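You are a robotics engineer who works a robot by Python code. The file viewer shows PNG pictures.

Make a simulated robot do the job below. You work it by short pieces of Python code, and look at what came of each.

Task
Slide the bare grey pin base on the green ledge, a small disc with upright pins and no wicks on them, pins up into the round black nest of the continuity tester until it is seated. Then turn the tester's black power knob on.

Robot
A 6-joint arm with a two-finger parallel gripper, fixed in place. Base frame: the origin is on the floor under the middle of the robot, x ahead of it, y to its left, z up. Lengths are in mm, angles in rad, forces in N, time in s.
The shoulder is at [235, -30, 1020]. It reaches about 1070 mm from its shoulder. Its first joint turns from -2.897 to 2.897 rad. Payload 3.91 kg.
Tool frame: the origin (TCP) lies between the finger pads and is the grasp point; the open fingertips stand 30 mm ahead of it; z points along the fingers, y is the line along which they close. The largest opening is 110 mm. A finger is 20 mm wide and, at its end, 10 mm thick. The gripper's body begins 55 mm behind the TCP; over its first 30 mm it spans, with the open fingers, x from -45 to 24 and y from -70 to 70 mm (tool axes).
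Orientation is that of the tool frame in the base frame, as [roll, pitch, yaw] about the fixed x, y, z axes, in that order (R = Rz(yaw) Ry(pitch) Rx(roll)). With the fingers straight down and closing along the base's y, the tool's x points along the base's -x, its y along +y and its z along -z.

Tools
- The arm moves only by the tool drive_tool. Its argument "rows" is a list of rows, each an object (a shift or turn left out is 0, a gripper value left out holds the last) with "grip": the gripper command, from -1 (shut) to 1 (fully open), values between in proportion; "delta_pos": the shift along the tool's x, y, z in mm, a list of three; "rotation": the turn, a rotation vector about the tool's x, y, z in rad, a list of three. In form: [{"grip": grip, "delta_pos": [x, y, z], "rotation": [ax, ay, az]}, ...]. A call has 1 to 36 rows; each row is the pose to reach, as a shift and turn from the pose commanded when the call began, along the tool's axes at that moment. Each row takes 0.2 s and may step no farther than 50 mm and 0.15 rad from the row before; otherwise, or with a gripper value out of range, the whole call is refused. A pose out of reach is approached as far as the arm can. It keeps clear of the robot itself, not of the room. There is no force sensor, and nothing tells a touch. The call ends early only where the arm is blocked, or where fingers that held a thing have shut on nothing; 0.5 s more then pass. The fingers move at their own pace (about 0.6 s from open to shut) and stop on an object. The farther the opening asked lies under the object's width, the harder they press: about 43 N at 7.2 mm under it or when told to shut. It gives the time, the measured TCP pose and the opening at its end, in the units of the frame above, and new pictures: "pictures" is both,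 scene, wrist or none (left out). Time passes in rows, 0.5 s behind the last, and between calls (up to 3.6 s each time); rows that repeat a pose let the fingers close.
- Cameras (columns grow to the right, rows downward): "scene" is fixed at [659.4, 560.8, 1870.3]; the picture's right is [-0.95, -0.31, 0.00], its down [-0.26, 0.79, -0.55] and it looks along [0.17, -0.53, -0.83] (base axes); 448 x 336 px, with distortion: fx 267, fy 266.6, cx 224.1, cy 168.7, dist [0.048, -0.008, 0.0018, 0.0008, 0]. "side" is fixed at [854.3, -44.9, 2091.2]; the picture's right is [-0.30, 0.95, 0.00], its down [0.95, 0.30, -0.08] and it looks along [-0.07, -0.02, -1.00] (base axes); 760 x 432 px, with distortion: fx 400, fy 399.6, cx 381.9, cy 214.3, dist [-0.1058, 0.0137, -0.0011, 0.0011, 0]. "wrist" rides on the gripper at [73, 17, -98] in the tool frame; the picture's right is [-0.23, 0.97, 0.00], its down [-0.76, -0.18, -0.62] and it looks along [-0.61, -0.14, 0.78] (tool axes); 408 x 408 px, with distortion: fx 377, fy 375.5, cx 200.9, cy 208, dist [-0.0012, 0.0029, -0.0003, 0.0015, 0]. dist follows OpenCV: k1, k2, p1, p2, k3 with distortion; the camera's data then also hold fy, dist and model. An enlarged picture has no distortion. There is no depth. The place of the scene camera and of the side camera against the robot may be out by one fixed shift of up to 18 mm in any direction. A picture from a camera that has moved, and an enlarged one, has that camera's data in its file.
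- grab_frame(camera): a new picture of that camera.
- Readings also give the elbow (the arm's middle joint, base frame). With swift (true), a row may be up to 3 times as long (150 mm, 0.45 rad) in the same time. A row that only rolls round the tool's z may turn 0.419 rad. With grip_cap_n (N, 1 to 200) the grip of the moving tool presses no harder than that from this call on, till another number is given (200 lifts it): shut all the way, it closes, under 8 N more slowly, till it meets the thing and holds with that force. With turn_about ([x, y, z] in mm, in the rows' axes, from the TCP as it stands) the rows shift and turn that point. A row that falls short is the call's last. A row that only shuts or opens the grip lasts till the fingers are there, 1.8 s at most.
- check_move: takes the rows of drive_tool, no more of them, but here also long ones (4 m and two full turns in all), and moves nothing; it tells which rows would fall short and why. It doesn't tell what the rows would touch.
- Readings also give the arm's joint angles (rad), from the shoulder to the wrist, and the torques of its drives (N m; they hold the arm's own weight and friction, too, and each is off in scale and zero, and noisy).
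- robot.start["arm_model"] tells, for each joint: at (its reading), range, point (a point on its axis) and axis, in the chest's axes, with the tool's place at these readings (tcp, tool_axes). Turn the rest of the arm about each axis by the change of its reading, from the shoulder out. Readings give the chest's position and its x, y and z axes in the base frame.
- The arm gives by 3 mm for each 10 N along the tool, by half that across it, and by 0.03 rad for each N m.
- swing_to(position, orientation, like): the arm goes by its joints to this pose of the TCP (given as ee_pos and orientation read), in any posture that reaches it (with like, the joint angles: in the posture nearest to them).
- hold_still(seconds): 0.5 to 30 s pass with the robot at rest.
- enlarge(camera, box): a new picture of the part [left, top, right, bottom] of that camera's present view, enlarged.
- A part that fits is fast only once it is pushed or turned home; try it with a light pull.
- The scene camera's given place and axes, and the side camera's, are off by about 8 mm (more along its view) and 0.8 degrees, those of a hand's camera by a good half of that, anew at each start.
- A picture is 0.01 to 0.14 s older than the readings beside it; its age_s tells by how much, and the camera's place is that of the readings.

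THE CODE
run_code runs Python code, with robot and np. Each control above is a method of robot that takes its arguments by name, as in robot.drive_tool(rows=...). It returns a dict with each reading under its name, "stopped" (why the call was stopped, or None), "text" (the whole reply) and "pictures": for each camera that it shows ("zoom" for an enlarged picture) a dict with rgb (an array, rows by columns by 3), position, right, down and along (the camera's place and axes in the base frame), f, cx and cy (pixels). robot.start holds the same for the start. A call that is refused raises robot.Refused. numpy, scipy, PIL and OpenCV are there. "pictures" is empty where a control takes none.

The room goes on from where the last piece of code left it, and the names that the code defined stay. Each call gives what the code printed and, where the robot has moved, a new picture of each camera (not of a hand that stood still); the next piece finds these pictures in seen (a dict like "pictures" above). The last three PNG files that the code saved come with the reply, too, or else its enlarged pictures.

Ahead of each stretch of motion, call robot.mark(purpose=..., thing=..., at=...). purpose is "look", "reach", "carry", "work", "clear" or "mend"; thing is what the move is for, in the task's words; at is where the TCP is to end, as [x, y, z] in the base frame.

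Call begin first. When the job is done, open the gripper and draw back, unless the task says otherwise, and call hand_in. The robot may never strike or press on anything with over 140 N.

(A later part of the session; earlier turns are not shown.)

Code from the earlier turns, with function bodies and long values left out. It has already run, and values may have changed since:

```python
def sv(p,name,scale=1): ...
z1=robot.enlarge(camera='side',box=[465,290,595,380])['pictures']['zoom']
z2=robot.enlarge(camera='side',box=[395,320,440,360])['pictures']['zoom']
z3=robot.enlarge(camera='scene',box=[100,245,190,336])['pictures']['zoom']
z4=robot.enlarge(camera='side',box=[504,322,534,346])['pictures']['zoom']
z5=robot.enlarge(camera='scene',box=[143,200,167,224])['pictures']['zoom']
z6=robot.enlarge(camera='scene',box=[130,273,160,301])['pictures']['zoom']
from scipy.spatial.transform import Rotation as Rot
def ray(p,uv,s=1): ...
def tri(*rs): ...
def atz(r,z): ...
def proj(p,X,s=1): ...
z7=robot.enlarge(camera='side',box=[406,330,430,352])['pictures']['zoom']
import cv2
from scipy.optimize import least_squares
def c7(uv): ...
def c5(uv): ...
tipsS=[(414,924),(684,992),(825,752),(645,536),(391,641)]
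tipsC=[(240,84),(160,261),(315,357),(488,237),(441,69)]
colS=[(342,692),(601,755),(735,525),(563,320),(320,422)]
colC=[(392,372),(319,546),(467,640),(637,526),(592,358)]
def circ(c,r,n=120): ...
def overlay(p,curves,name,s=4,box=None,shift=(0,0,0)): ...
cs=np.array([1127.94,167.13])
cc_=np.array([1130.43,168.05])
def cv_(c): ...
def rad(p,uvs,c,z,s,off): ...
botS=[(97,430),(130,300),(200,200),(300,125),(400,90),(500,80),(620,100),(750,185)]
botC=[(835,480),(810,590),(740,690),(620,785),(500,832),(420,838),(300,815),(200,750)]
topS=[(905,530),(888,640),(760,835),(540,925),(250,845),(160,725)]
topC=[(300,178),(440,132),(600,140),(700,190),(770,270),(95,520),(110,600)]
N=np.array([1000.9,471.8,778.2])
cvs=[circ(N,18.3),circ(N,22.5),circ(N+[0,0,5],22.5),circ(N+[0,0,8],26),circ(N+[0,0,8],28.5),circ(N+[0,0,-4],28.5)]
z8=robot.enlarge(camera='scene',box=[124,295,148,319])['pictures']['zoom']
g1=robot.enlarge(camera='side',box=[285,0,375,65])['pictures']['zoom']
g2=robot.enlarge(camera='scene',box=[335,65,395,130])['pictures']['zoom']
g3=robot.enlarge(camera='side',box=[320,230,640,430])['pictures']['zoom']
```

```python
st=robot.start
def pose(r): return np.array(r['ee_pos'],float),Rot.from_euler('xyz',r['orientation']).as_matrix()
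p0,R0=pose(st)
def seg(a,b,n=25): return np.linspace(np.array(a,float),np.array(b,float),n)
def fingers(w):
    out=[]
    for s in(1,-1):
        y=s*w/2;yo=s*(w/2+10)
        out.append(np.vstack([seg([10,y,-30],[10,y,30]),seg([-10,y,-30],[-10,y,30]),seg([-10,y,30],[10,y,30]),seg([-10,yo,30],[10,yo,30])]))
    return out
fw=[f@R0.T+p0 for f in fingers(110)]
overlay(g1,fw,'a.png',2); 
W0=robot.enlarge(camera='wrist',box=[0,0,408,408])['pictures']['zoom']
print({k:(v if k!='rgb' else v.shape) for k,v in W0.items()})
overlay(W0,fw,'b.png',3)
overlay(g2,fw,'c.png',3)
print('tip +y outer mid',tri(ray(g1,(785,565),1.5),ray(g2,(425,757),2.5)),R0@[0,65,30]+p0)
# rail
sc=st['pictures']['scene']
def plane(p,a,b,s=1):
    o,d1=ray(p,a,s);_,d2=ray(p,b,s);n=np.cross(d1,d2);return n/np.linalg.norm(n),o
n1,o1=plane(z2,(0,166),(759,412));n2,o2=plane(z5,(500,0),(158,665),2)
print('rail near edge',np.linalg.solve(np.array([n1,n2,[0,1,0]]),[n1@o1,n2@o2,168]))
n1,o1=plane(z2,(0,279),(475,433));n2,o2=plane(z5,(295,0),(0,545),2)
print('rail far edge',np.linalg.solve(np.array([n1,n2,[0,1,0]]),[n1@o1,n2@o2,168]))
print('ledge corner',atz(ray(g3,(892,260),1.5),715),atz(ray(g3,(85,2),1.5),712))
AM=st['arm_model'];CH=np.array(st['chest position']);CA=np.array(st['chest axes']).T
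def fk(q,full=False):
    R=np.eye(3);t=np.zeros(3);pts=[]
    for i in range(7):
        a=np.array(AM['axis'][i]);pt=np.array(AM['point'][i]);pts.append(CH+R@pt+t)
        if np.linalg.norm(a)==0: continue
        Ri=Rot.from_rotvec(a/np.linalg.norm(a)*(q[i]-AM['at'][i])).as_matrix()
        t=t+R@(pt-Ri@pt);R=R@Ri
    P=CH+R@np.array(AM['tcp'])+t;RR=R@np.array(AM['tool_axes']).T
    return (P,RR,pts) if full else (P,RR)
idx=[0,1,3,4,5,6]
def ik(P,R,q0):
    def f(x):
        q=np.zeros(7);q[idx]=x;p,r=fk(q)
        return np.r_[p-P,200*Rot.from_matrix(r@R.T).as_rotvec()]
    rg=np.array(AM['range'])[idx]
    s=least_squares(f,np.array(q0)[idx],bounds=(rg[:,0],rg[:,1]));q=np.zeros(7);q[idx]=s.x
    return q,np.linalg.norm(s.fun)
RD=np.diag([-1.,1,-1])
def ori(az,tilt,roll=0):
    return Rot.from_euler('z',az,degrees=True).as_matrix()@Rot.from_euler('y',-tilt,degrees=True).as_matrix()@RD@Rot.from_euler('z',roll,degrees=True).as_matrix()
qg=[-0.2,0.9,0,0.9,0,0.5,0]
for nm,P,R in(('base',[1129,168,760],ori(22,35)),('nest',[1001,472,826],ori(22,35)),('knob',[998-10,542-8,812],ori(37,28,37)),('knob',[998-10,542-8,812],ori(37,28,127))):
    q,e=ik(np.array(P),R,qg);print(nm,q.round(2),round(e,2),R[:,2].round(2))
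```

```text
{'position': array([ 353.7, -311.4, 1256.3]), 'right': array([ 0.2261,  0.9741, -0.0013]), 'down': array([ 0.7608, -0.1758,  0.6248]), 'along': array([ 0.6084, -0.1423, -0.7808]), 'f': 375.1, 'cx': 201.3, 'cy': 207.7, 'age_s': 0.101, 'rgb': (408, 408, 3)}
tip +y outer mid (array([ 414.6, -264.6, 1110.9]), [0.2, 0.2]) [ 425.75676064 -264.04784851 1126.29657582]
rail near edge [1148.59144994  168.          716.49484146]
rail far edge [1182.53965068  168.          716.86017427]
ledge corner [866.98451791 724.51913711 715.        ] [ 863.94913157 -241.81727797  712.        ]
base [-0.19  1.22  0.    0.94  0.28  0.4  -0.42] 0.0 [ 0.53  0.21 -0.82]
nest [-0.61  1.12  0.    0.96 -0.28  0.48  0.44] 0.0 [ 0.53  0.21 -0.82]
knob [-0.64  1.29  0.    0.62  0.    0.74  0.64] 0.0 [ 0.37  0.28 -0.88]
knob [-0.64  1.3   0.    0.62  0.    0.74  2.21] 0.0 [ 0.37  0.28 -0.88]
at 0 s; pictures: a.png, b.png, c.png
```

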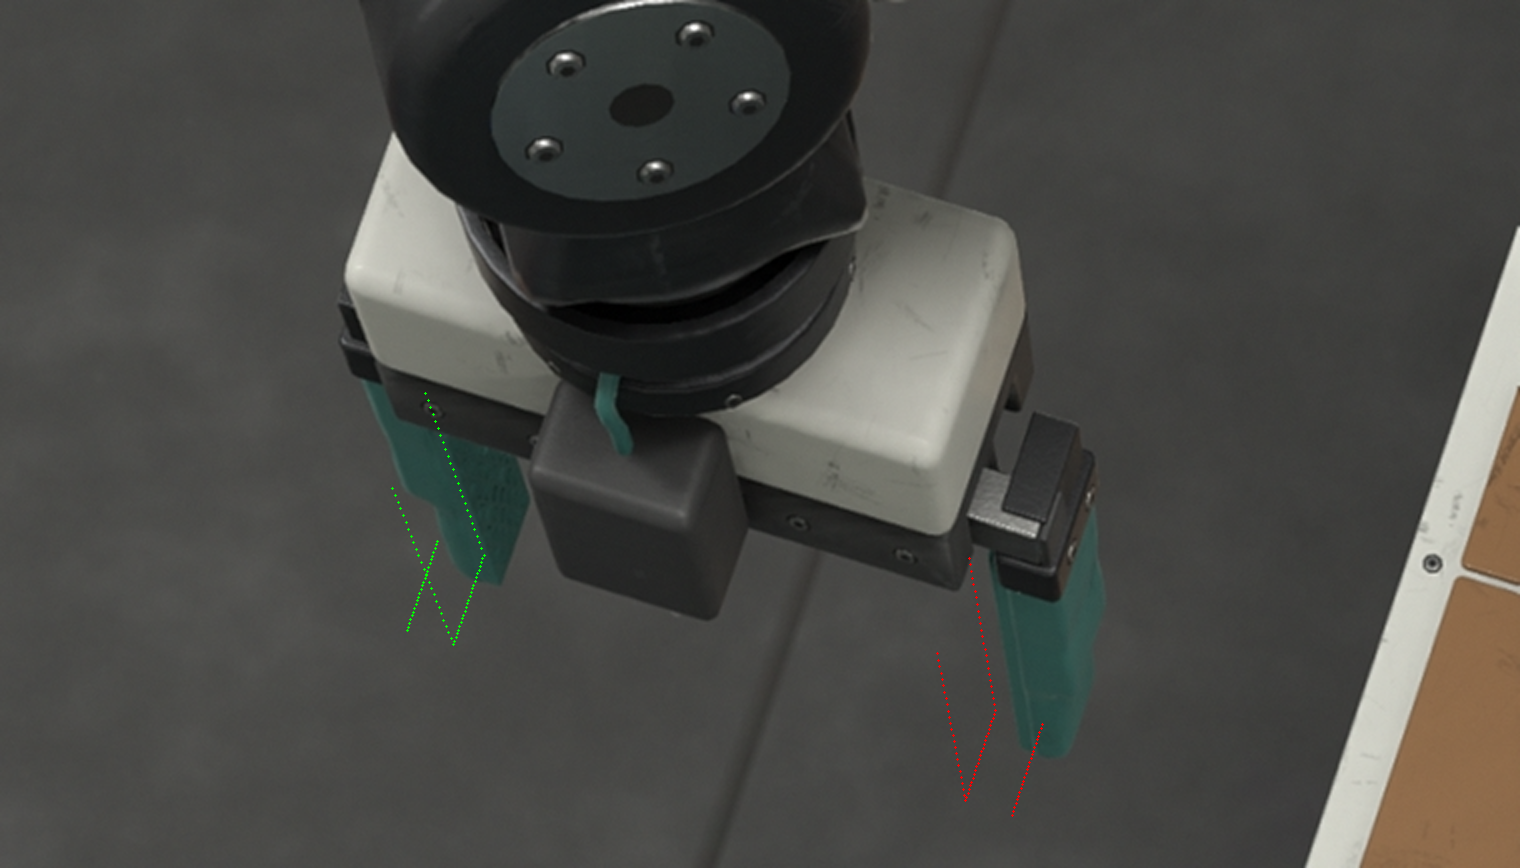

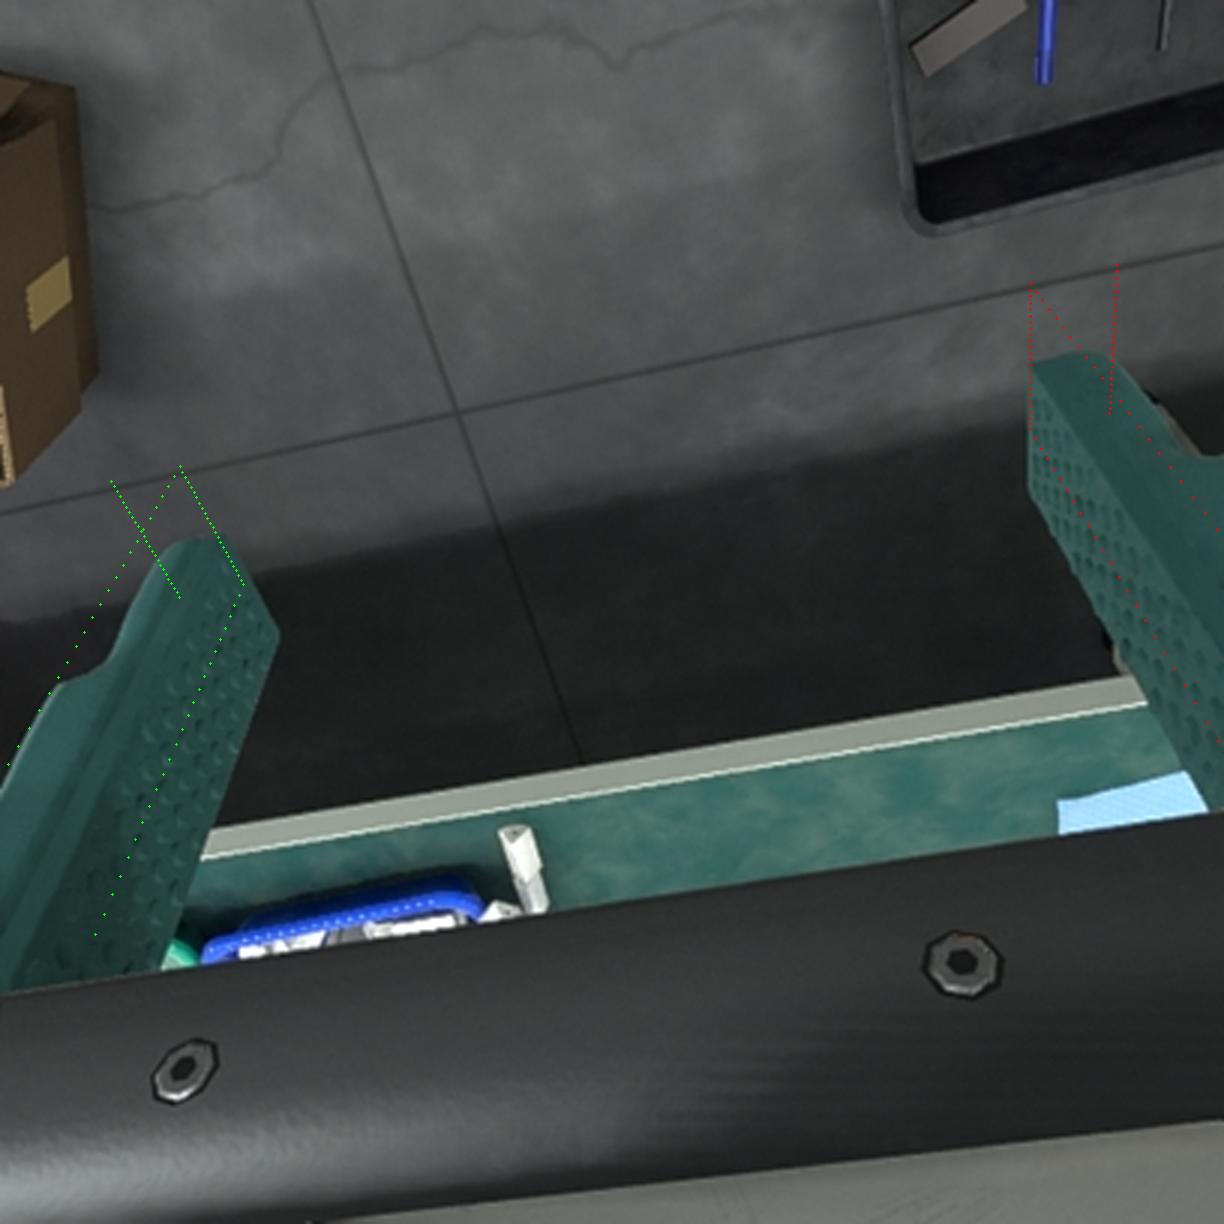

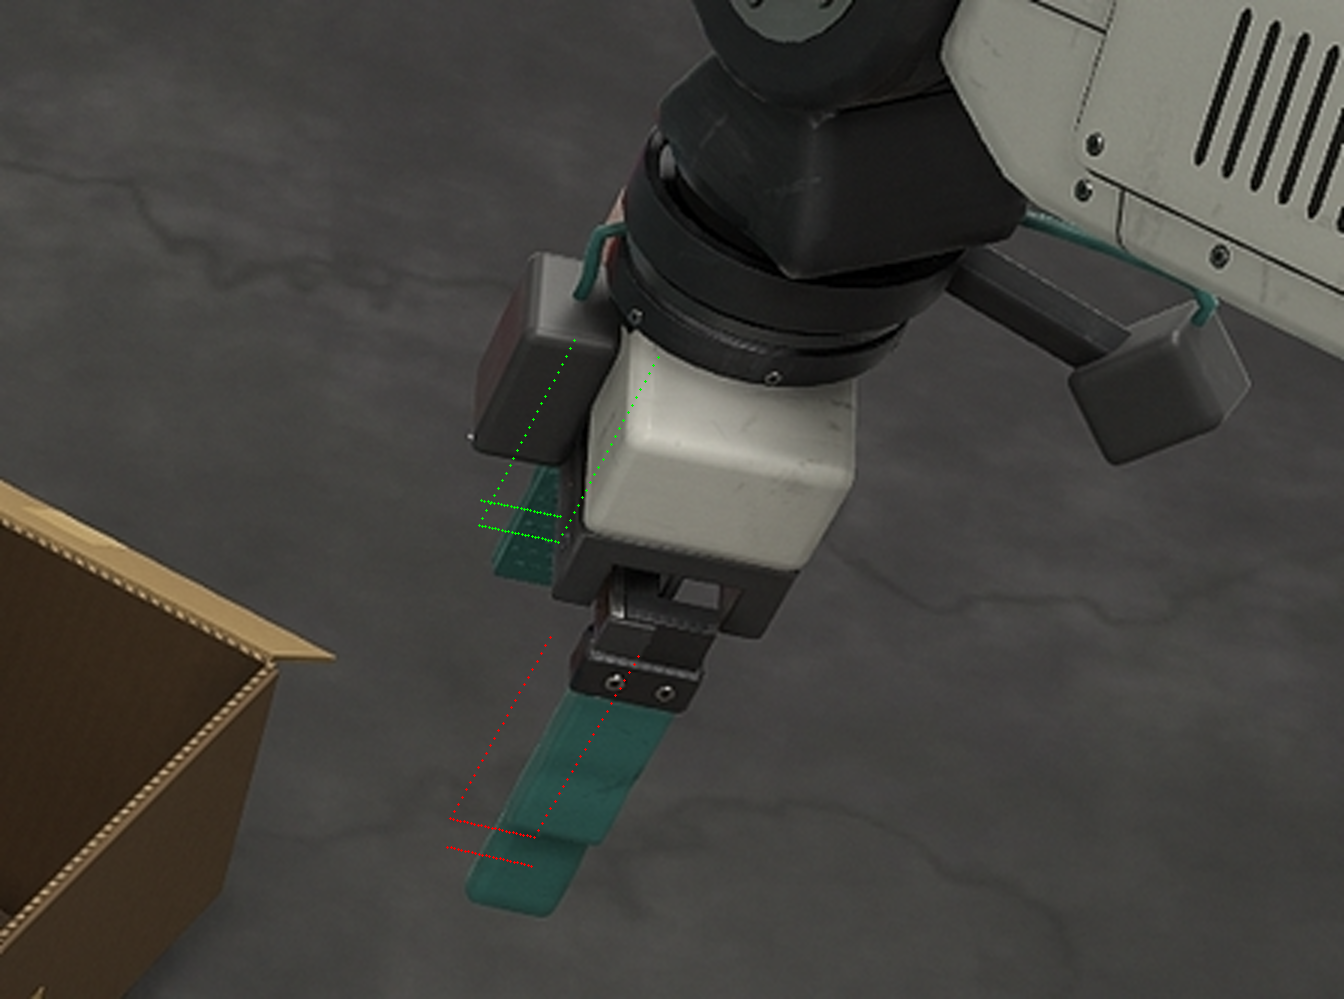

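```python
from scipy.spatial.transform import Slerp
from scipy.interpolate import CubicSpline
cmdP=p0.copy();cmdR=R0.copy();cmdG=1.0
def gw(w): return w/55-1
def mkrows(Ps,Rs,Gs=None):
    rows=[]
    for i,(P,R) in enumerate(zip(Ps,Rs)):
        r={'delta_pos':[float(x) for x in cmdR.T@(P-cmdP)],'rotation':[float(x) for x in Rot.from_matrix(cmdR.T@R).as_rotvec()]}
        if Gs is not None: r['grip']=float(Gs[i])
        rows.append(r)
    return rows
def prof(n,a=0.25):
    t=(np.arange(n)+.5)/n;v=np.minimum(1,np.minimum(t,1-t)/a);s=np.cumsum(v);return s/s[-1]
def line(P,R,n,g=None):
    s=prof(n);sl=Slerp([0,1],Rot.from_matrix([cmdR,R]))
    return [cmdP+(np.array(P)-cmdP)*x for x in s],[sl(min(x,1)).as_matrix() for x in s],(None if g is None else [cmdG+(g-cmdG)*x for x in s])
def go(Ps,Rs,Gs=None,**kw):
    global cmdP,cmdR,cmdG,last
    last=robot.drive_tool(rows=mkrows(Ps,Rs,Gs),**kw)
    cmdP=np.array(Ps[-1],float);cmdR=Rs[-1]
    if Gs is not None: cmdG=Gs[-1]
    p,R=pose(last)
    print(last['text']);print('stopped',last['stopped'],'err',(p-cmdP).round(2),Rot.from_matrix(R@cmdR.T).as_rotvec().round(4))
    return last
Rg=ori(22,35);Pg=np.array([1137,168,772.])
pl=line(Pg-120*Rg[:,2],Rg,24,gw(66))
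ck=robot.check_move(rows=mkrows(*pl));print(ck['text'])
```

```text
every row is in reach
at 0 s; pictures: scene, wrist, side
```

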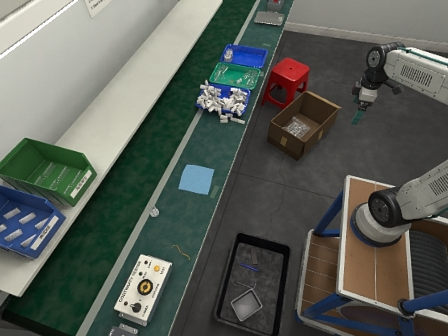

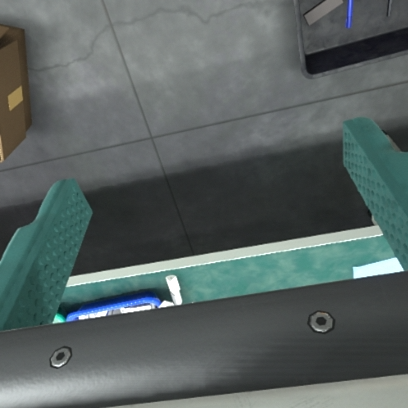

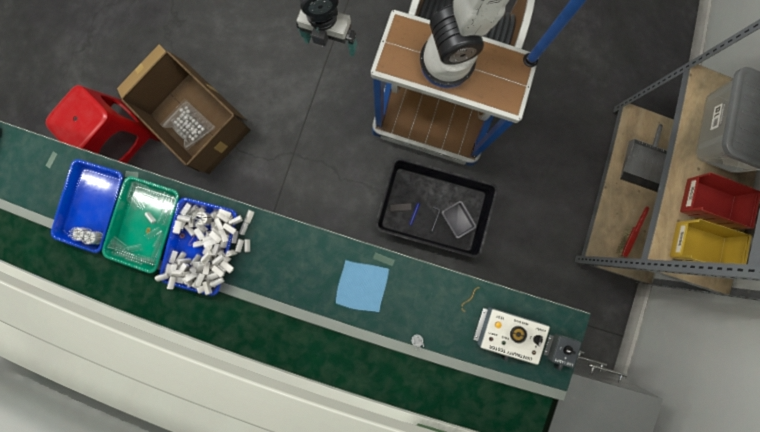

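```python
Ps,Rs,_=line(Pg-110*Rg[:,2],Rg,24)
Gs=[1.0]*10+list(np.linspace(1,gw(66),6)[1:])+[gw(66)]*9
robot.mark(purpose='reach',thing='bare grey pin base',at=Pg.tolist())
r1=go(Ps,Rs,Gs)
def Z(cam,box): return robot.enlarge(camera=cam,box=[int(round(b)) for b in box])['pictures']['zoom']
def rawpx(cam,X):
    p=st['pictures'][cam];v=np.array(X,float)-p['position'];c=np.array([[v@p['right'],v@p['down'],v@p['along']]])
    K=np.array([[p['f'],0,p['cx']],[0,p['fy'],p['cy']],[0,0,1]])
    return cv2.projectPoints(c,np.zeros(3),np.zeros(3),K,np.array(p['dist']))[0].ravel()
def Zat(cam,X,h):
    u,v=rawpx(cam,X);H,W=st['pictures'][cam]['rgb'].shape[:2]
    return Z(cam,[max(0,u-h),max(0,v-h),min(W,u+h),min(H,v+h)])
p1,R1=pose(r1)
W1=Z('wrist',[0,0,408,408]);S1=Zat('side',p1+R1@[0,0,25]-[10,0,15],22);C1=Zat('scene',p1+R1@[0,0,15]-[10,0,15],18)
sv(W1,'a.png',3);sv(S1,'b.png',2);sv(C1,'c.png',3)
```

```text
clock: 5.2
ee_pos: [1079.6, 144.1, 861.7]
orientation: [3.141, 0.606, -2.762]
width: 66.1
joint angles: [-0.175, 0.935, 0.0, 1.241, 0.319, 0.386, -0.466]
joint torques: [0.35, -39.97, -0.7, -10.23, 0.14, -0.6, 0.04]
elbow: [600.2, 33.4, 1240.9]
joints allow a turn about the tool's z of: [3.491, -2.443]
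chest position: [235.3, 0.4, 1019.8]
chest axes: [[1.0, 0.0, -0.0001], [0.0, 1.0, 0.0], [0.0001, 0.0, 1.0]]
stopped None err [ 1.1  -0.26 -0.41] [-0.0014  0.0047 -0.004 ]
at 5 s; pictures: scene, wrist, side, a.png, b.png, c.png
```

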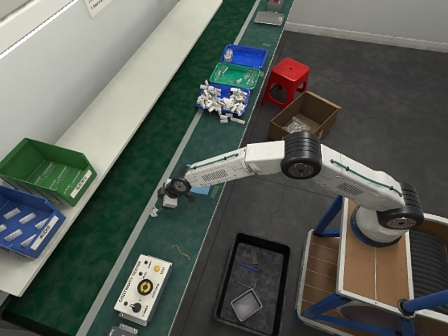

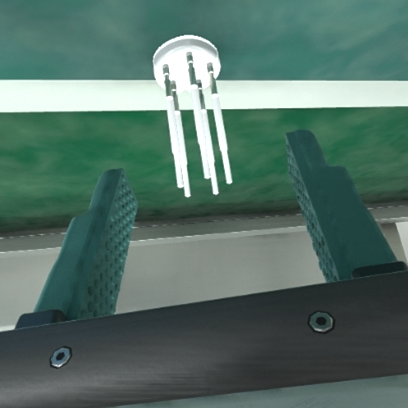

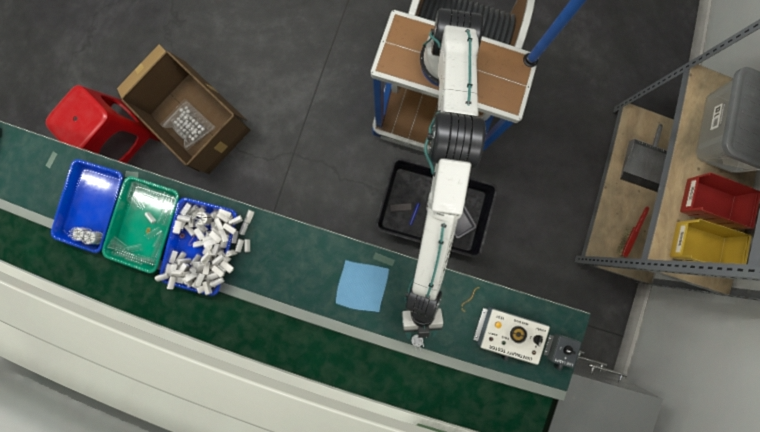

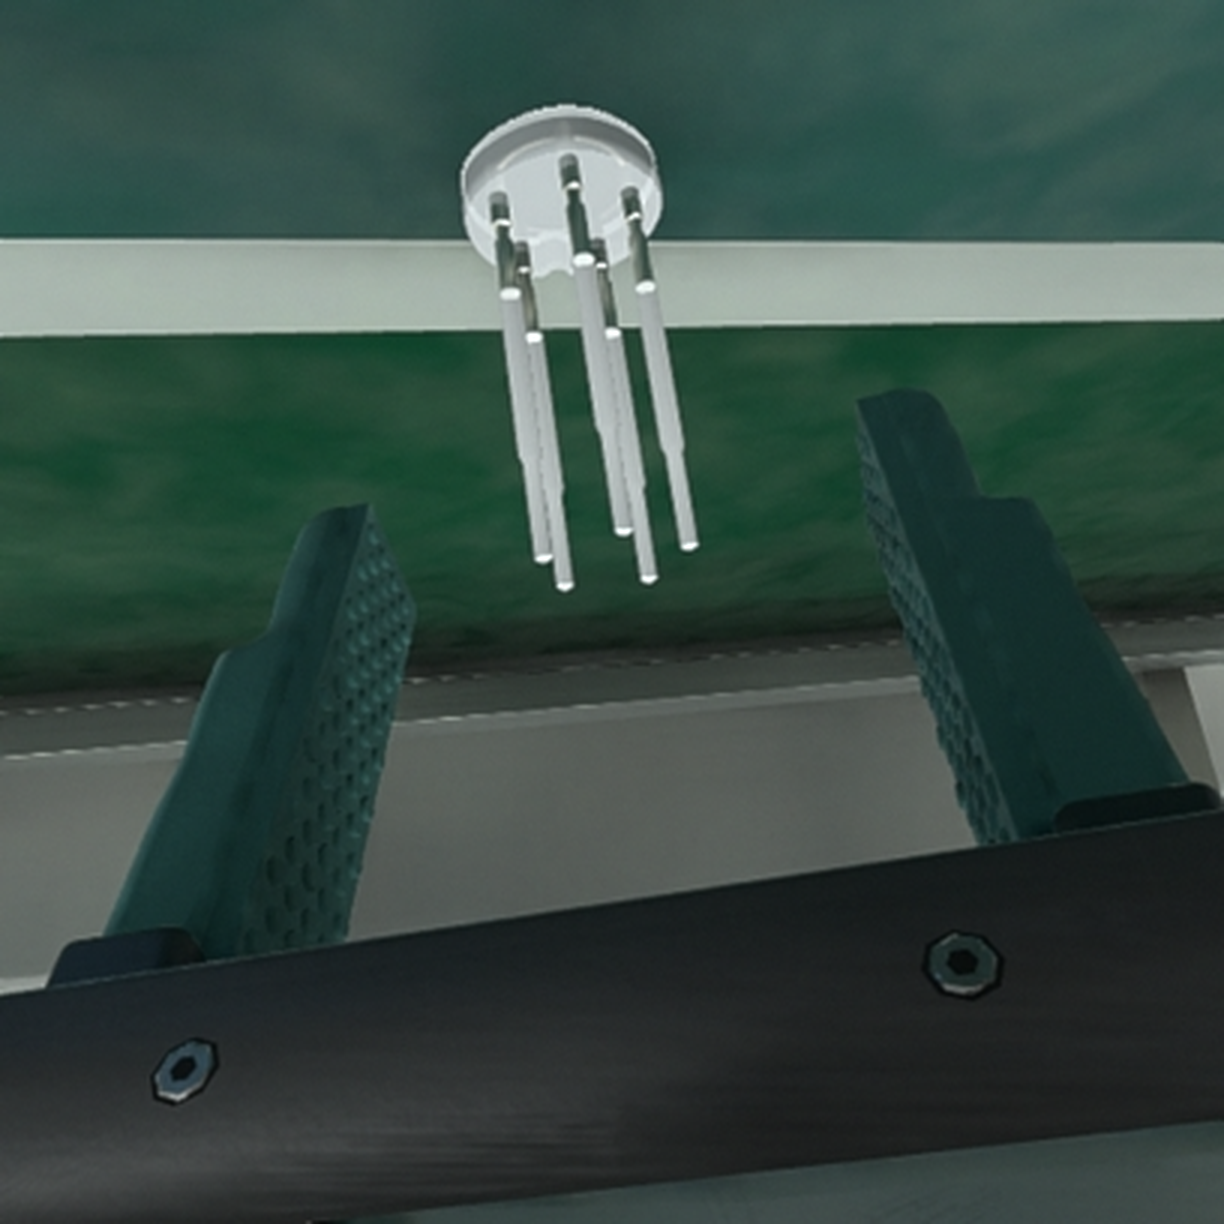

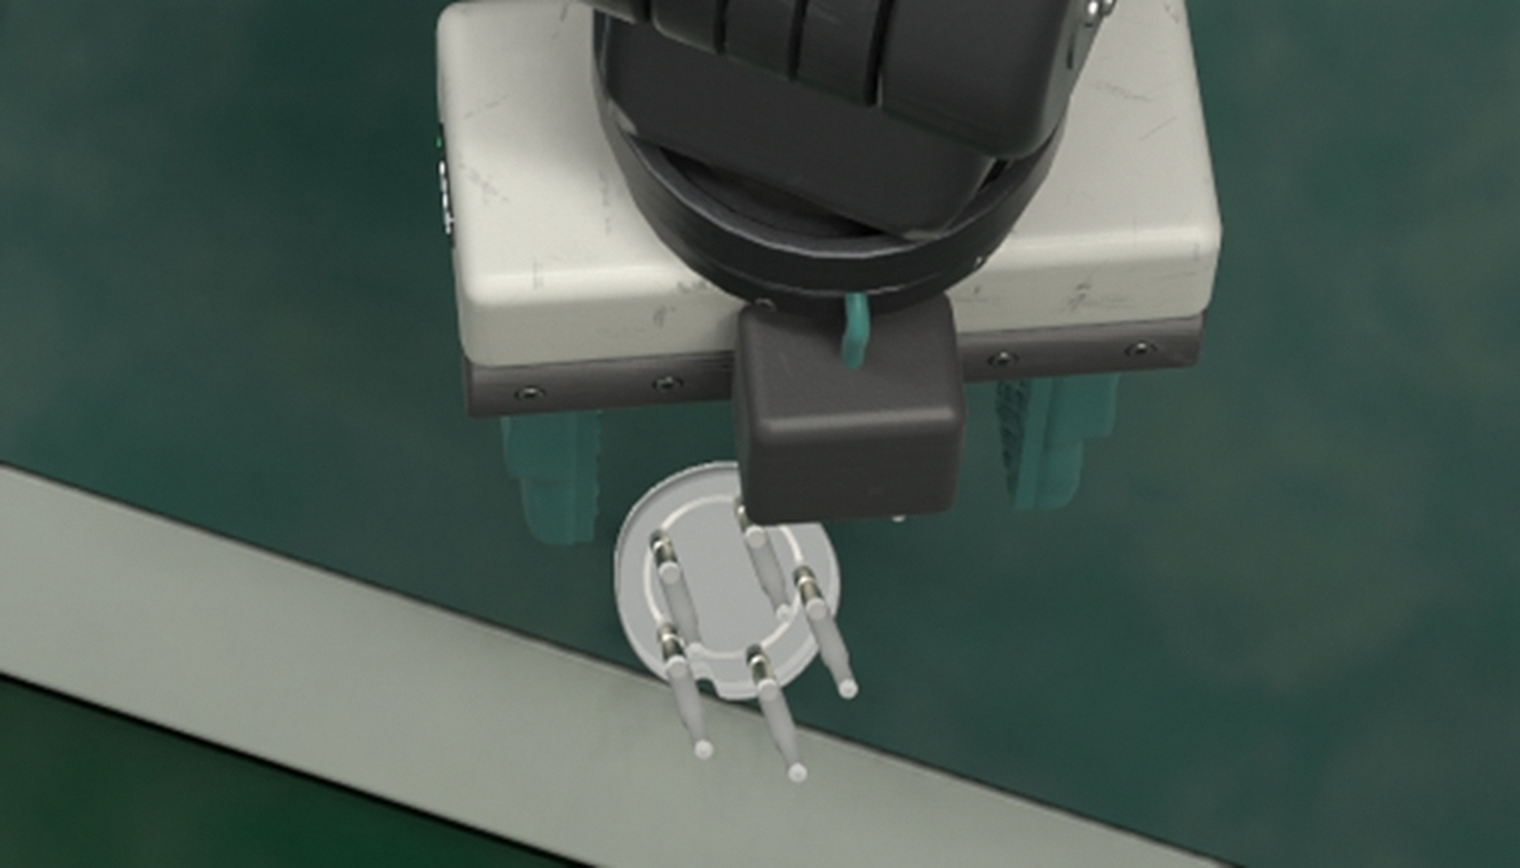

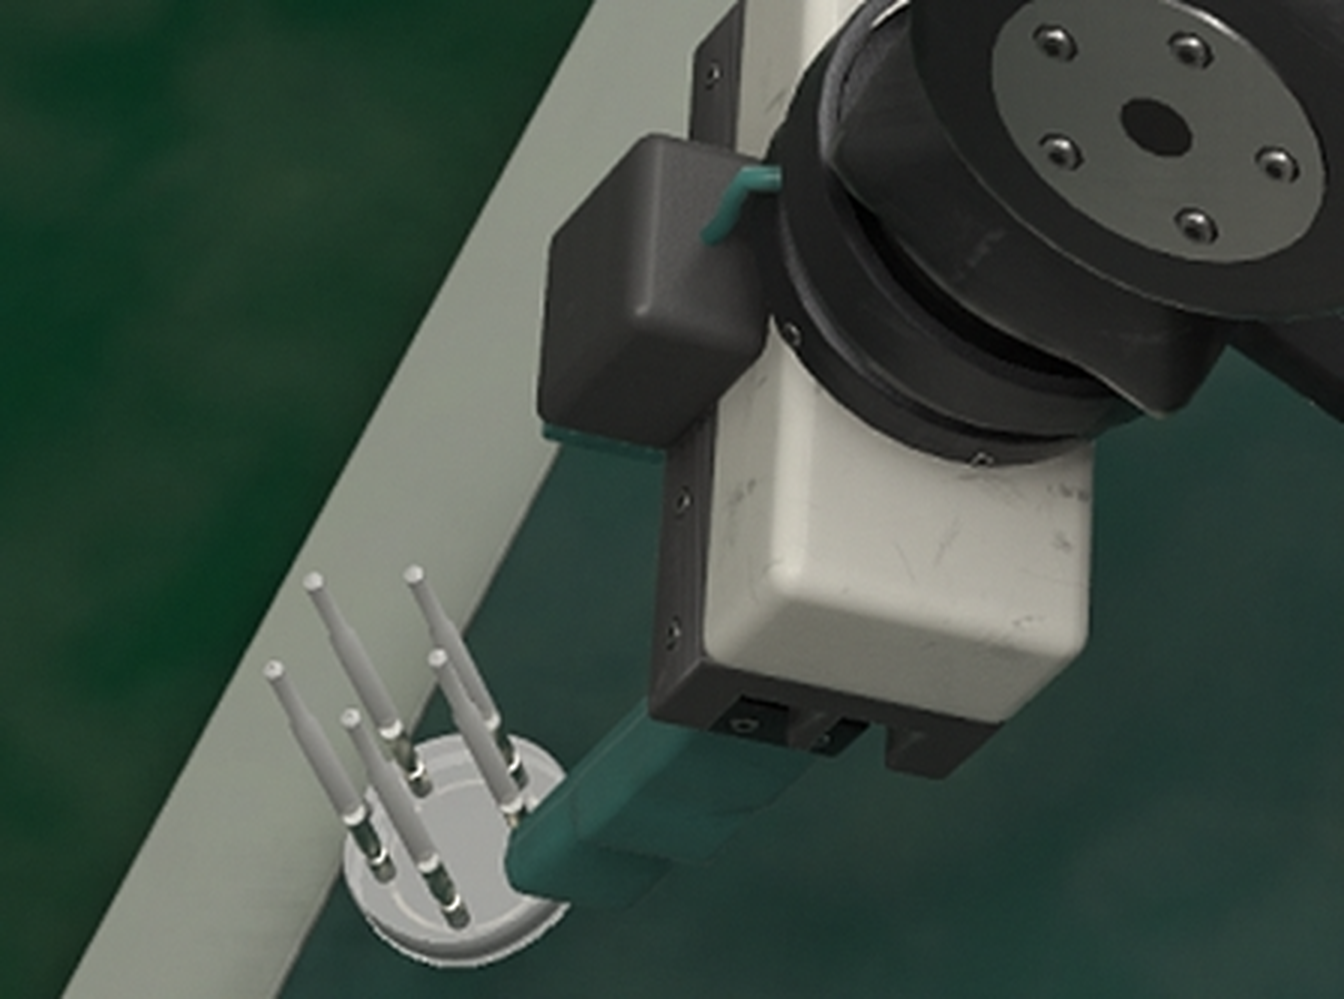

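```python
W1a=Z('wrist',[108,28,283,203]);W1b=Z('wrist',[80,150,170,240]);W1c=Z('wrist',[260,115,350,205])
sv(W1a,'a.png',3)
def gam(rgb,g=0.6): return (255*(rgb/255.)**g).astype(np.uint8)
sv(np.hstack([gam(W1b['rgb']),gam(W1c['rgb'])]),'b.png',2)
K1=Zat('side',[998,540,785],14)
sv(K1,'c.png',2)
```

```text
at 5 s; pictures: a.png, b.png, c.png
```

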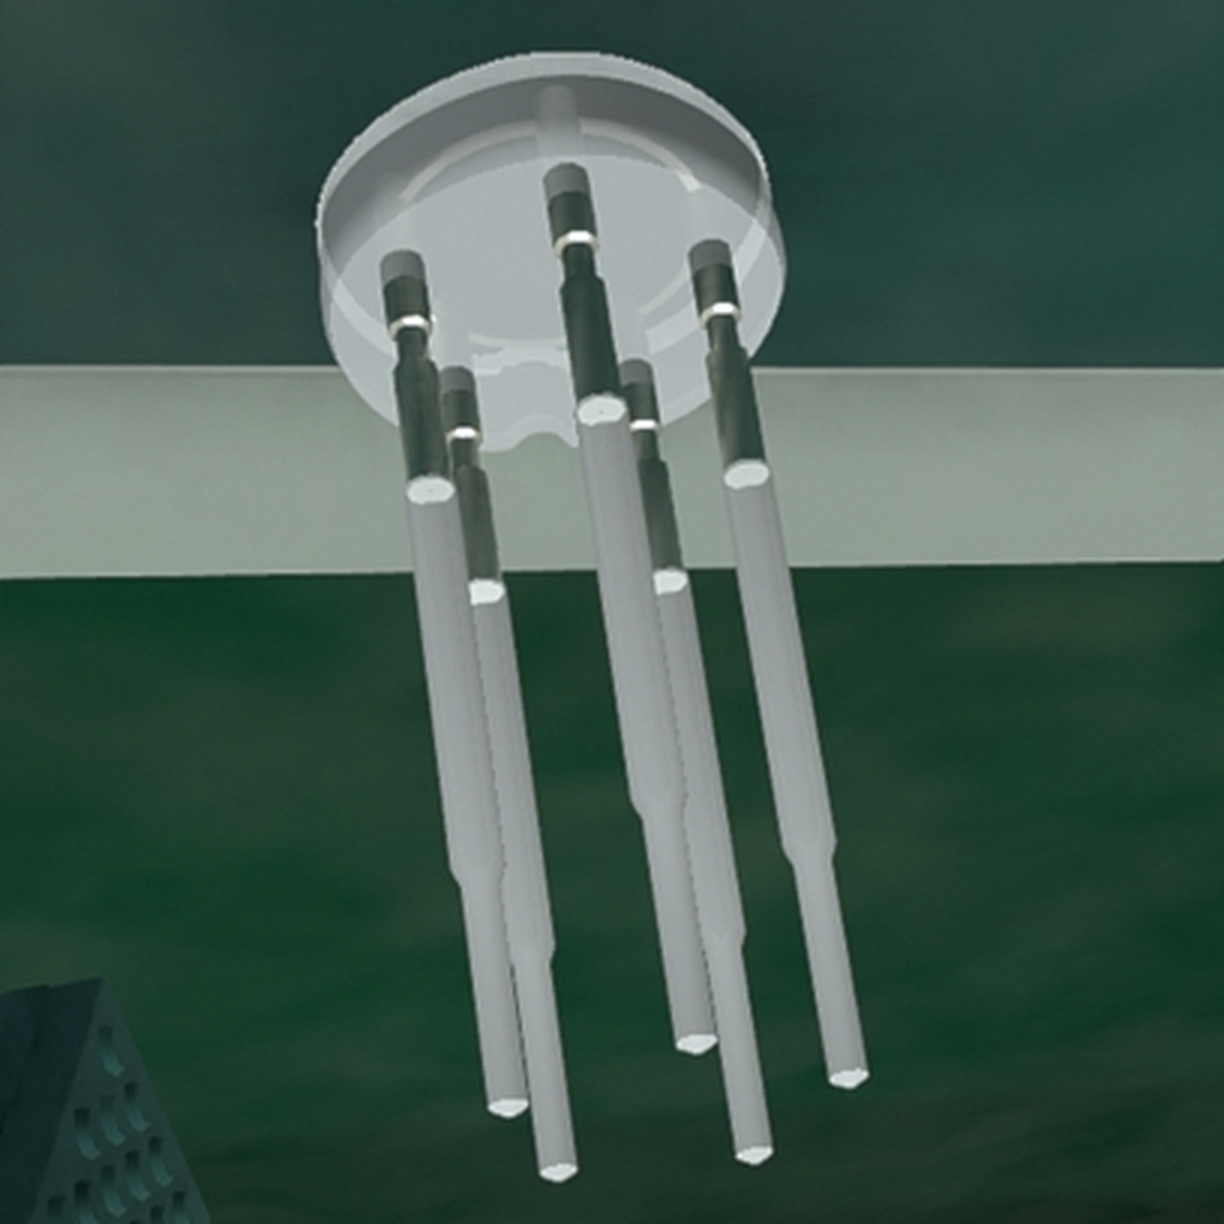

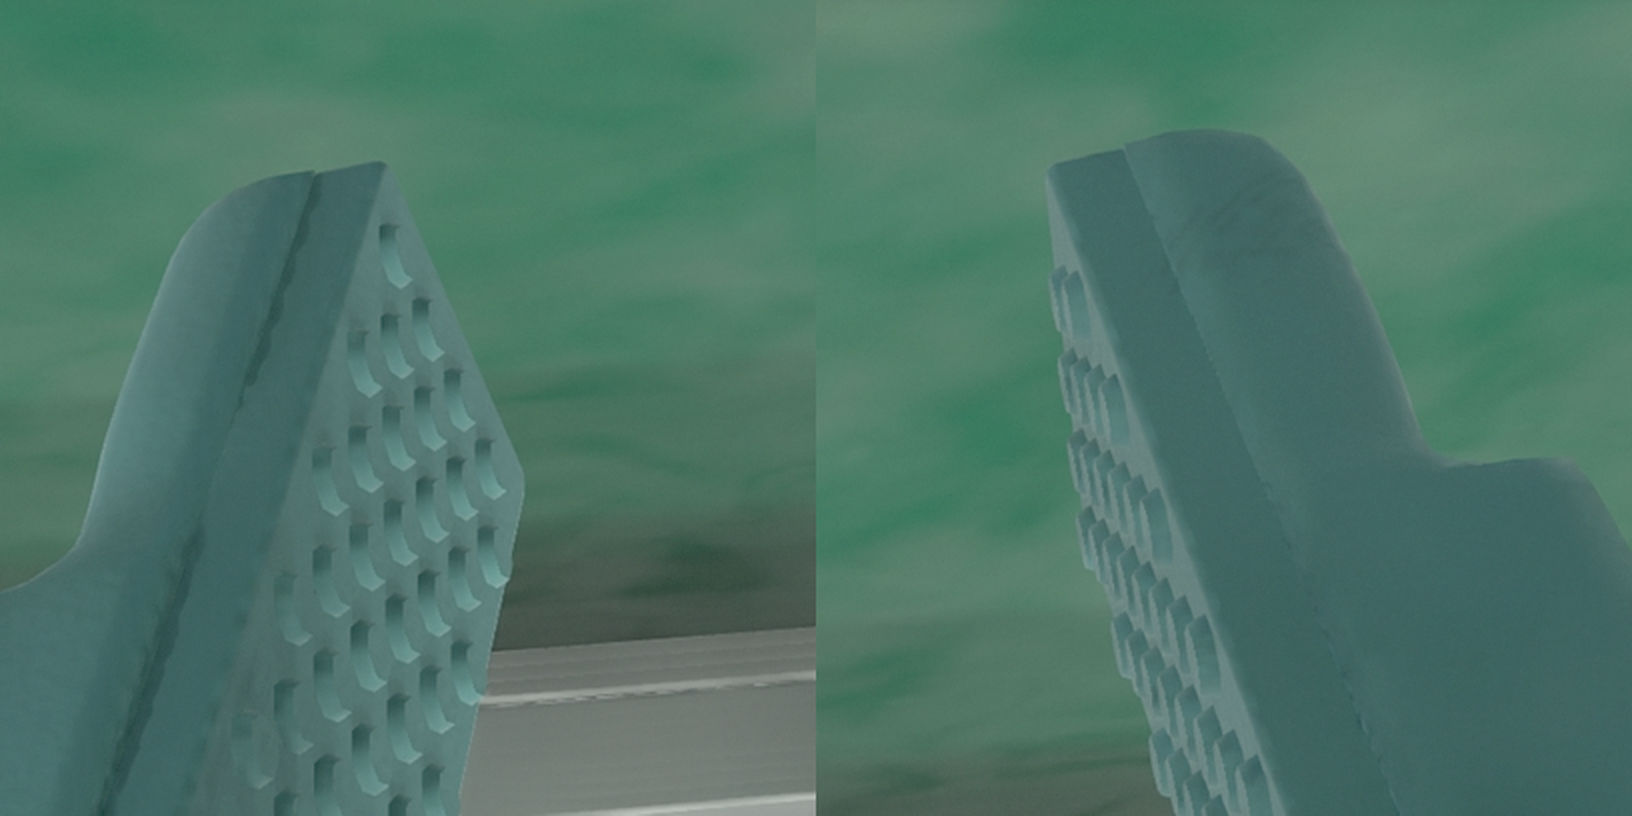

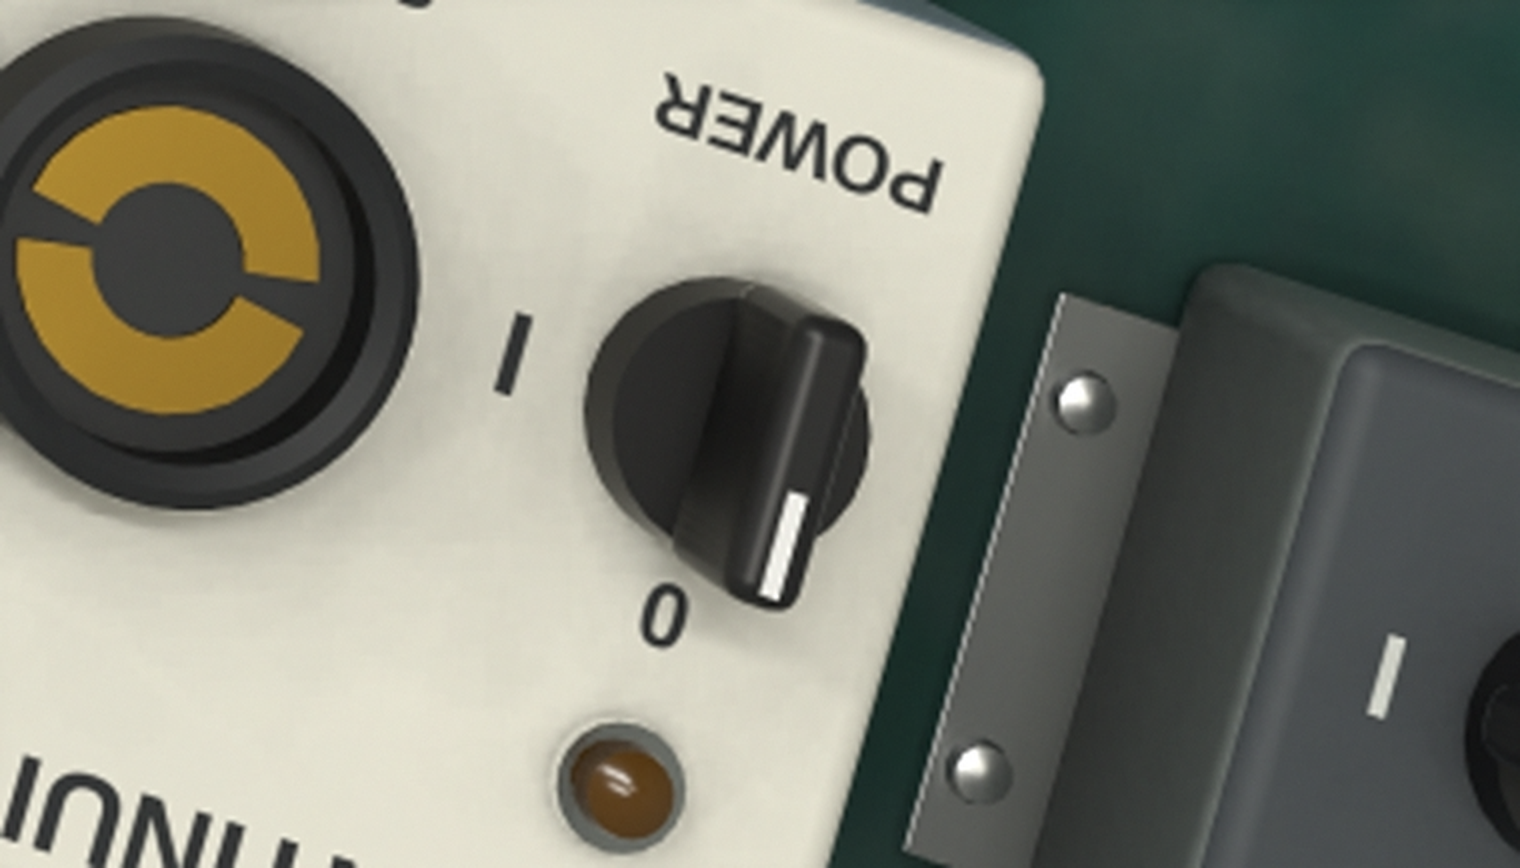

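```python
poses={0:(p0,R0,110.1),1:(p1,R1,66.1)}
OBS=[]
def ob(cam,pic,k,name,uv,s=1,sig=0.7): OBS.append((cam,{a:b for a,b in pic.items() if a!='rgb'},k,name,(np.array(uv,float)+.5)/s-.5,sig))
# fingertip corners: ('f',sx,sy)
for nm,uv in ((('f',1,1),(1031,362)),(('f',-1,1),(1029,495)),(('f',1,-1),(222,535)),(('f',-1,-1),(280,637))): ob('wrist',W0,0,nm,uv,3,1)
ob('wrist',W1b,1,('f',1,-1),(386,161),2,2);ob('wrist',W1b,1,('f',-1,-1),(527,478),2,3);ob('wrist',W1c,1,('f',1,1),(1046-816,166),2,2)
ob('side',g1,0,('f',-1,-1),(501,584),2,1);ob('scene',g2,0,('f',-1,-1),(494,574),3,1)
ob('side',S1,1,('f',-1,-1),(593,541),2,1);ob('side',S1,1,('f',-1,1),(1016,509),2,1);ob('scene',C1,1,('f',-1,-1),(543,436),3,1)
for nm,uv in (('A',(432,409)),('C',(797,523)),('D',(906,555))): ob('side',g1,0,('s',nm,-1),uv,2)
for nm,uv in (('A',(530,393)),('B',(668,384)),('C',(1003,359)),('D',(1141,349))): ob('side',S1,1,('s',nm,-1),uv,2)
for nm,uv in (('B',(712,74)),('C',(682,500)),('D',(673,634))): ob('scene',C1,1,('s',nm,-1),uv,3)
ob('wrist',W1,1,('s','B',1),(185,1070),3,1);ob('wrist',W1,1,('s','C',1),(962,963),3,1)
ob('side',g1,0,('t','r1'),(733,401),2);ob('scene',g2,0,('t','r1'),(635,316),3);ob('scene',C1,1,('t','r1'),(792,333),3)
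ob('scene',g2,0,('t','r2'),(772,378),3);ob('scene',C1,1,('t','r2'),(981,461),3,1.5)
tipsW=[(558,1173),(754,1155),(848,1079),(696,1044),(508,1108)];colW=[(485,593),(669,582),(747,475),(601,410),(430,490)]
for i in range(5):
    ob('side',z7,0,('pin',i,1,'led'),c7(tipsS[i]));ob('scene',z5,0,('pin',i,1,'led'),c5(tipsC[i]));ob('wrist',W1a,1,('pin',i,1,'led'),tipsW[i],3)
    ob('side',z7,0,('pin',i,0,'led'),c7(colS[i]),1,1);ob('scene',z5,0,('pin',i,0,'led'),c5(colC[i]),1,1.5);ob('wrist',W1a,1,('pin',i,0,'led'),colW[i],3)
def pair(nm,pa,a,sa,pb,b,sb,sig=0.7): ob('side',pa,0,('w',nm),a,sa,sig);ob('scene',pb,0,('w',nm),b,sb,sig)
def c4(uv): return ((uv[0]+.5)/4-.5+235,(uv[1]+.5)/4-.5+85)
def c6(uv): return ((uv[0]+.5)/5-.5+120,(uv[1]+.5)/5-.5+60)
for nm,a,b in (('n0',(272,406),(707,267)),('n1',(246,504),(622,235)),('n2',(814,691),(359,809)),('n3',(841,592),(447,843)),('m0',(404,477),(623,398)),('m1',(391,525),(581,386)),('m2',(683,619),(446,679)),('m3',(695,571),(488,691))): pair(nm,z4,c4(a),1,z6,c6(b),1)
pair('I',K1,(513.5,354),2,z8,(560,145.5),2);pair('mk_in',K1,(798,494),2,z8,(396,316),2);pair('mk_out',K1,(769,598),2,z8,(308,283),2)
pair('lamp',K1,(622,789),2,z8,(159,231),2,1.5);pair('pass',z1,(249,243),1,z3,(207,105),1);pair('scr',z1,(157,100),1,z3,(311,70),1)
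def cam_corr(cam,pic,k,V):
    C=np.array([pic['right'],pic['down'],pic['along']]).T;o=np.array(pic['position'],float)
    d=V['cam_'+cam]
    if cam=='wrist':
        p,R,_=poses[k];pt,Rt=tpose(k,V)
        return pt+Rt@(R.T@(o-p)+d[:3]),Rt@Rot.from_rotvec(d[3:]).as_matrix()@R.T@C
    return o+d[:3]+V['shift'],Rot.from_rotvec(d[3:]).as_matrix()@C
def tpose(k,V):
    p,R,_=poses[k];d=V.get(('pose',k),np.zeros(6));return p+d[:3],Rot.from_rotvec(d[3:]).as_matrix()@R
def point(nm,k,V):
    if nm[0]=='w': return V[nm]
    if nm[0]=='pin':
        b=V[('base',nm[3])];a=b[3]+nm[1]*2*np.pi/5;r,h=V['pin']
        X=b[:3]+Rot.from_rotvec([b[4],b[5],0]).apply([r*np.cos(a),r*np.sin(a),0 if nm[2] else -h])
        if nm[3]!='hand': return X
        pt,Rt=tpose(k,V);return pt+Rt@Rg.T@X
    pt,Rt=tpose(k,V)
    if nm[0]=='f': f=V['fing'];x=[nm[1]*f[0],nm[2]*(poses[k][2]/2+f[1]),f[2]]
    elif nm[0]=='s': f=V['screw'];x=[nm[2]*f[0],{'A':-f[2],'B':-f[1],'C':f[1],'D':f[2]}[nm[1]],f[3]]
    else: x=V[nm]
    return pt+Rt@np.array(x)
dg=np.pi/180
PR={'shift':([0,0,0],[10]*3),'cam_side':([0]*6,[6,6,10]+[.6*dg]*3),'cam_scene':([0]*6,[6,7,9]+[.6*dg]*3),'cam_wrist':([0]*6,[4]*3+[.35*dg]*3),
 'fing':([9.7,0.4,29.7],[.5,.5,.5]),'screw':([24,28,50,-60],[3,5,5,5]),'pin':([13.8,53.4],[1,3]),('base','led'):([1137,168,808,-31.9*dg,0,0],[50,50,50,.2,.002,.002])}
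def solve():
    global V
    for k in poses: PR.setdefault(('pose',k),([0]*6,[.3]*3+[.0015]*3))
    for o in OBS:
        if o[3][0]=='w': PR.setdefault(o[3],([1000,450,780],[1000]*3))
        if o[3][0]=='t': PR.setdefault(o[3],([0,0,-110],[100]*3))
    keys=list(PR);x0=np.concatenate([np.array(PR[k][0],float) for k in keys]);sg=np.concatenate([PR[k][1] for k in keys]);sp=np.cumsum([len(PR[k][0]) for k in keys])[:-1]
    xi=np.concatenate([np.array(V.get(k,PR[k][0]),float) for k in keys])
    def res(x):
        W=dict(zip(keys,np.split(x,sp)));r=[];cc={}
        for cam,pic,k,nm,uv,sig in OBS:
            ky=(cam,k if cam=='wrist' else 0)
            if ky not in cc: cc[ky]=cam_corr(cam,pic,k,W)
            o,C=cc[ky];v=C.T@(point(nm,k,W)-o)
            r.append((np.array([v[0]/v[2]*pic['f']+pic['cx'],v[1]/v[2]*pic['f']+pic['cy']])-uv)/sig)
        return np.r_[np.ravel(r),(x-x0)/sg]
    s=least_squares(res,xi,x_scale='jac',max_nfev=15)
    V=dict(zip(keys,np.split(s.x,sp)));SD=dict(zip(keys,np.split(np.sqrt(np.diag(np.linalg.inv(s.jac.T@s.jac))),sp)))
    rr=s.fun[:2*len(OBS)].reshape(-1,2);print('rms',rr.std().round(2))
    for o,r in zip(OBS,rr):
        if np.abs(r).max()>2: print('  big',o[0],o[2],o[3],r.round(1))
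    return SD
V={}
np.set_printoptions(suppress=True,linewidth=150)
SD=solve()
for k in V: print(k,V[k].round(3),SD[k].round(3))
```

```text
rms 3.65
  big wrist 0 ('f', 1, 1) [-5.6  2.9]
  big wrist 0 ('f', -1, 1) [-4.4 -0.1]
  big wrist 0 ('f', 1, -1) [ 2.7 -0.2]
  big scene 0 ('f', -1, -1) [ 0.7 -3.6]
  big side 1 ('f', -1, -1) [-4.1  0.3]
  big scene 1 ('f', -1, -1) [-0.1 -3.8]
  big side 0 ('s', 'A', -1) [-3.5 -0.8]
  big side 0 ('s', 'C', -1) [ 3.5 -0.2]
  big side 1 ('s', 'A', -1) [-3.3  0.5]
  big side 1 ('s', 'B', -1) [-7.3  0.1]
  big side 1 ('s', 'C', -1) [ 8.2 -0.5]
  big side 1 ('s', 'D', -1) [ 4.2 -0.2]
  big scene 1 ('s', 'B', -1) [-3.2 38.9]
  big scene 1 ('s', 'C', -1) [ 0.7 -9.7]
  big scene 1 ('s', 'D', -1) [  1. -14.]
  big wrist 1 ('s', 'B', 1) [-5.5  0.7]
  big wrist 1 ('s', 'C', 1) [ 4.8 -0. ]
  big side 0 ('t', 'r1') [1.2 2.1]
  big scene 0 ('t', 'r1') [2.2 1.3]
  big scene 1 ('t', 'r1') [ 1.  -2.9]
  big scene 0 ('pin', 0, 1, 'led') [-1.7 -2.8]
  big scene 0 ('pin', 0, 0, 'led') [-0.1  2.7]
  big scene 0 ('pin', 1, 1, 'led') [-1.8 -2.1]
  big scene 0 ('pin', 1, 0, 'led') [-0.7  2.8]
  big scene 0 ('pin', 2, 0, 'led') [0.3 2.8]
  big scene 0 ('pin', 3, 1, 'led') [ 1.2 -2.3]
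  big scene 0 ('pin', 3, 0, 'led') [0.3 2.1]
  big scene 0 ('pin', 4, 1, 'led') [ 0.1 -2.8]
  big wrist 1 ('pin', 4, 1, 'led') [ 2.2 -0.9]
  big scene 0 ('pin', 4, 0, 'led') [-0.4  2.6]
shift [11.459  3.55  -5.404] [4.236 4.366 5.625]
cam_side [ 8.752 -1.879  5.912 -0.005  0.006  0.005] [4.002 4.22  5.614 0.001 0.002 0.001]
cam_scene [-4.623  4.298 -9.169 -0.024 -0.013 -0.01 ] [3.985 4.33  5.689 0.002 0.002 0.001]
cam_wrist [17.011  1.806 -9.208  0.001 -0.003  0.005] [0.489 0.273 0.691 0.001 0.003 0.002]
fing [10.038  1.907 29.884] [0.139 0.137 0.493]
screw [ 25.701  26.732  46.582 -67.536] [0.291 0.109 0.116 0.65 ]
pin [13.482 53.258] [0.044 0.223]
('base', 'led') [1132.592  157.81   830.574   -0.554   -0.002    0.001] [0.486 0.353 0.567 0.003 0.001 0.002]
('pose', 0) [ 0.018  0.097 -0.15   0.002  0.001 -0.001] [0.298 0.296 0.298 0.001 0.001 0.001]
('pose', 1) [-0.028 -0.099  0.154 -0.001  0.001  0.002] [0.298 0.296 0.298 0.001 0.001 0.001]
('t', 'r1') [-23.79   17.729 -99.179] [0.629 0.526 1.233]
('t', 'r2') [   4.157   32.823 -100.922] [0.964 1.503 1.849]
('w', 'n0') [1004.448  436.601  810.587] [0.542 0.51  1.004]
('w', 'n1') [1010.188  436.571  810.949] [0.544 0.51  1.   ]
('w', 'n2') [1010.247  470.743  811.124] [0.56  0.542 1.048]
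('w', 'n3') [1004.414  470.807  810.813] [0.558 0.542 1.053]
('w', 'm0') [1005.933  444.97   810.642] [0.546 0.517 1.014]
('w', 'm1') [1008.795  445.103  810.387] [0.547 0.518 1.013]
('w', 'm2') [1008.725  462.567  810.725] [0.555 0.534 1.038]
('w', 'm3') [1005.899  462.412  810.904] [0.554 0.534 1.039]
('w', 'I') [1005.714  496.489  806.701] [0.57  0.569 1.088]
('w', 'mk_in') [1008.134  521.302  831.037] [0.586 0.573 1.075]
('w', 'mk_out') [1020.234  521.331  830.968] [0.59  0.576 1.067]
('w', 'lamp') [1048.598  520.779  809.157] [0.671 0.66  1.364]
('w', 'pass') [1046.793  416.056  808.87 ] [0.73  0.674 1.738]
('w', 'scr') [975.653 341.288 755.141] [0.685 0.663 1.916]
at 5 s; pictures: none, as the robot has not moved
```

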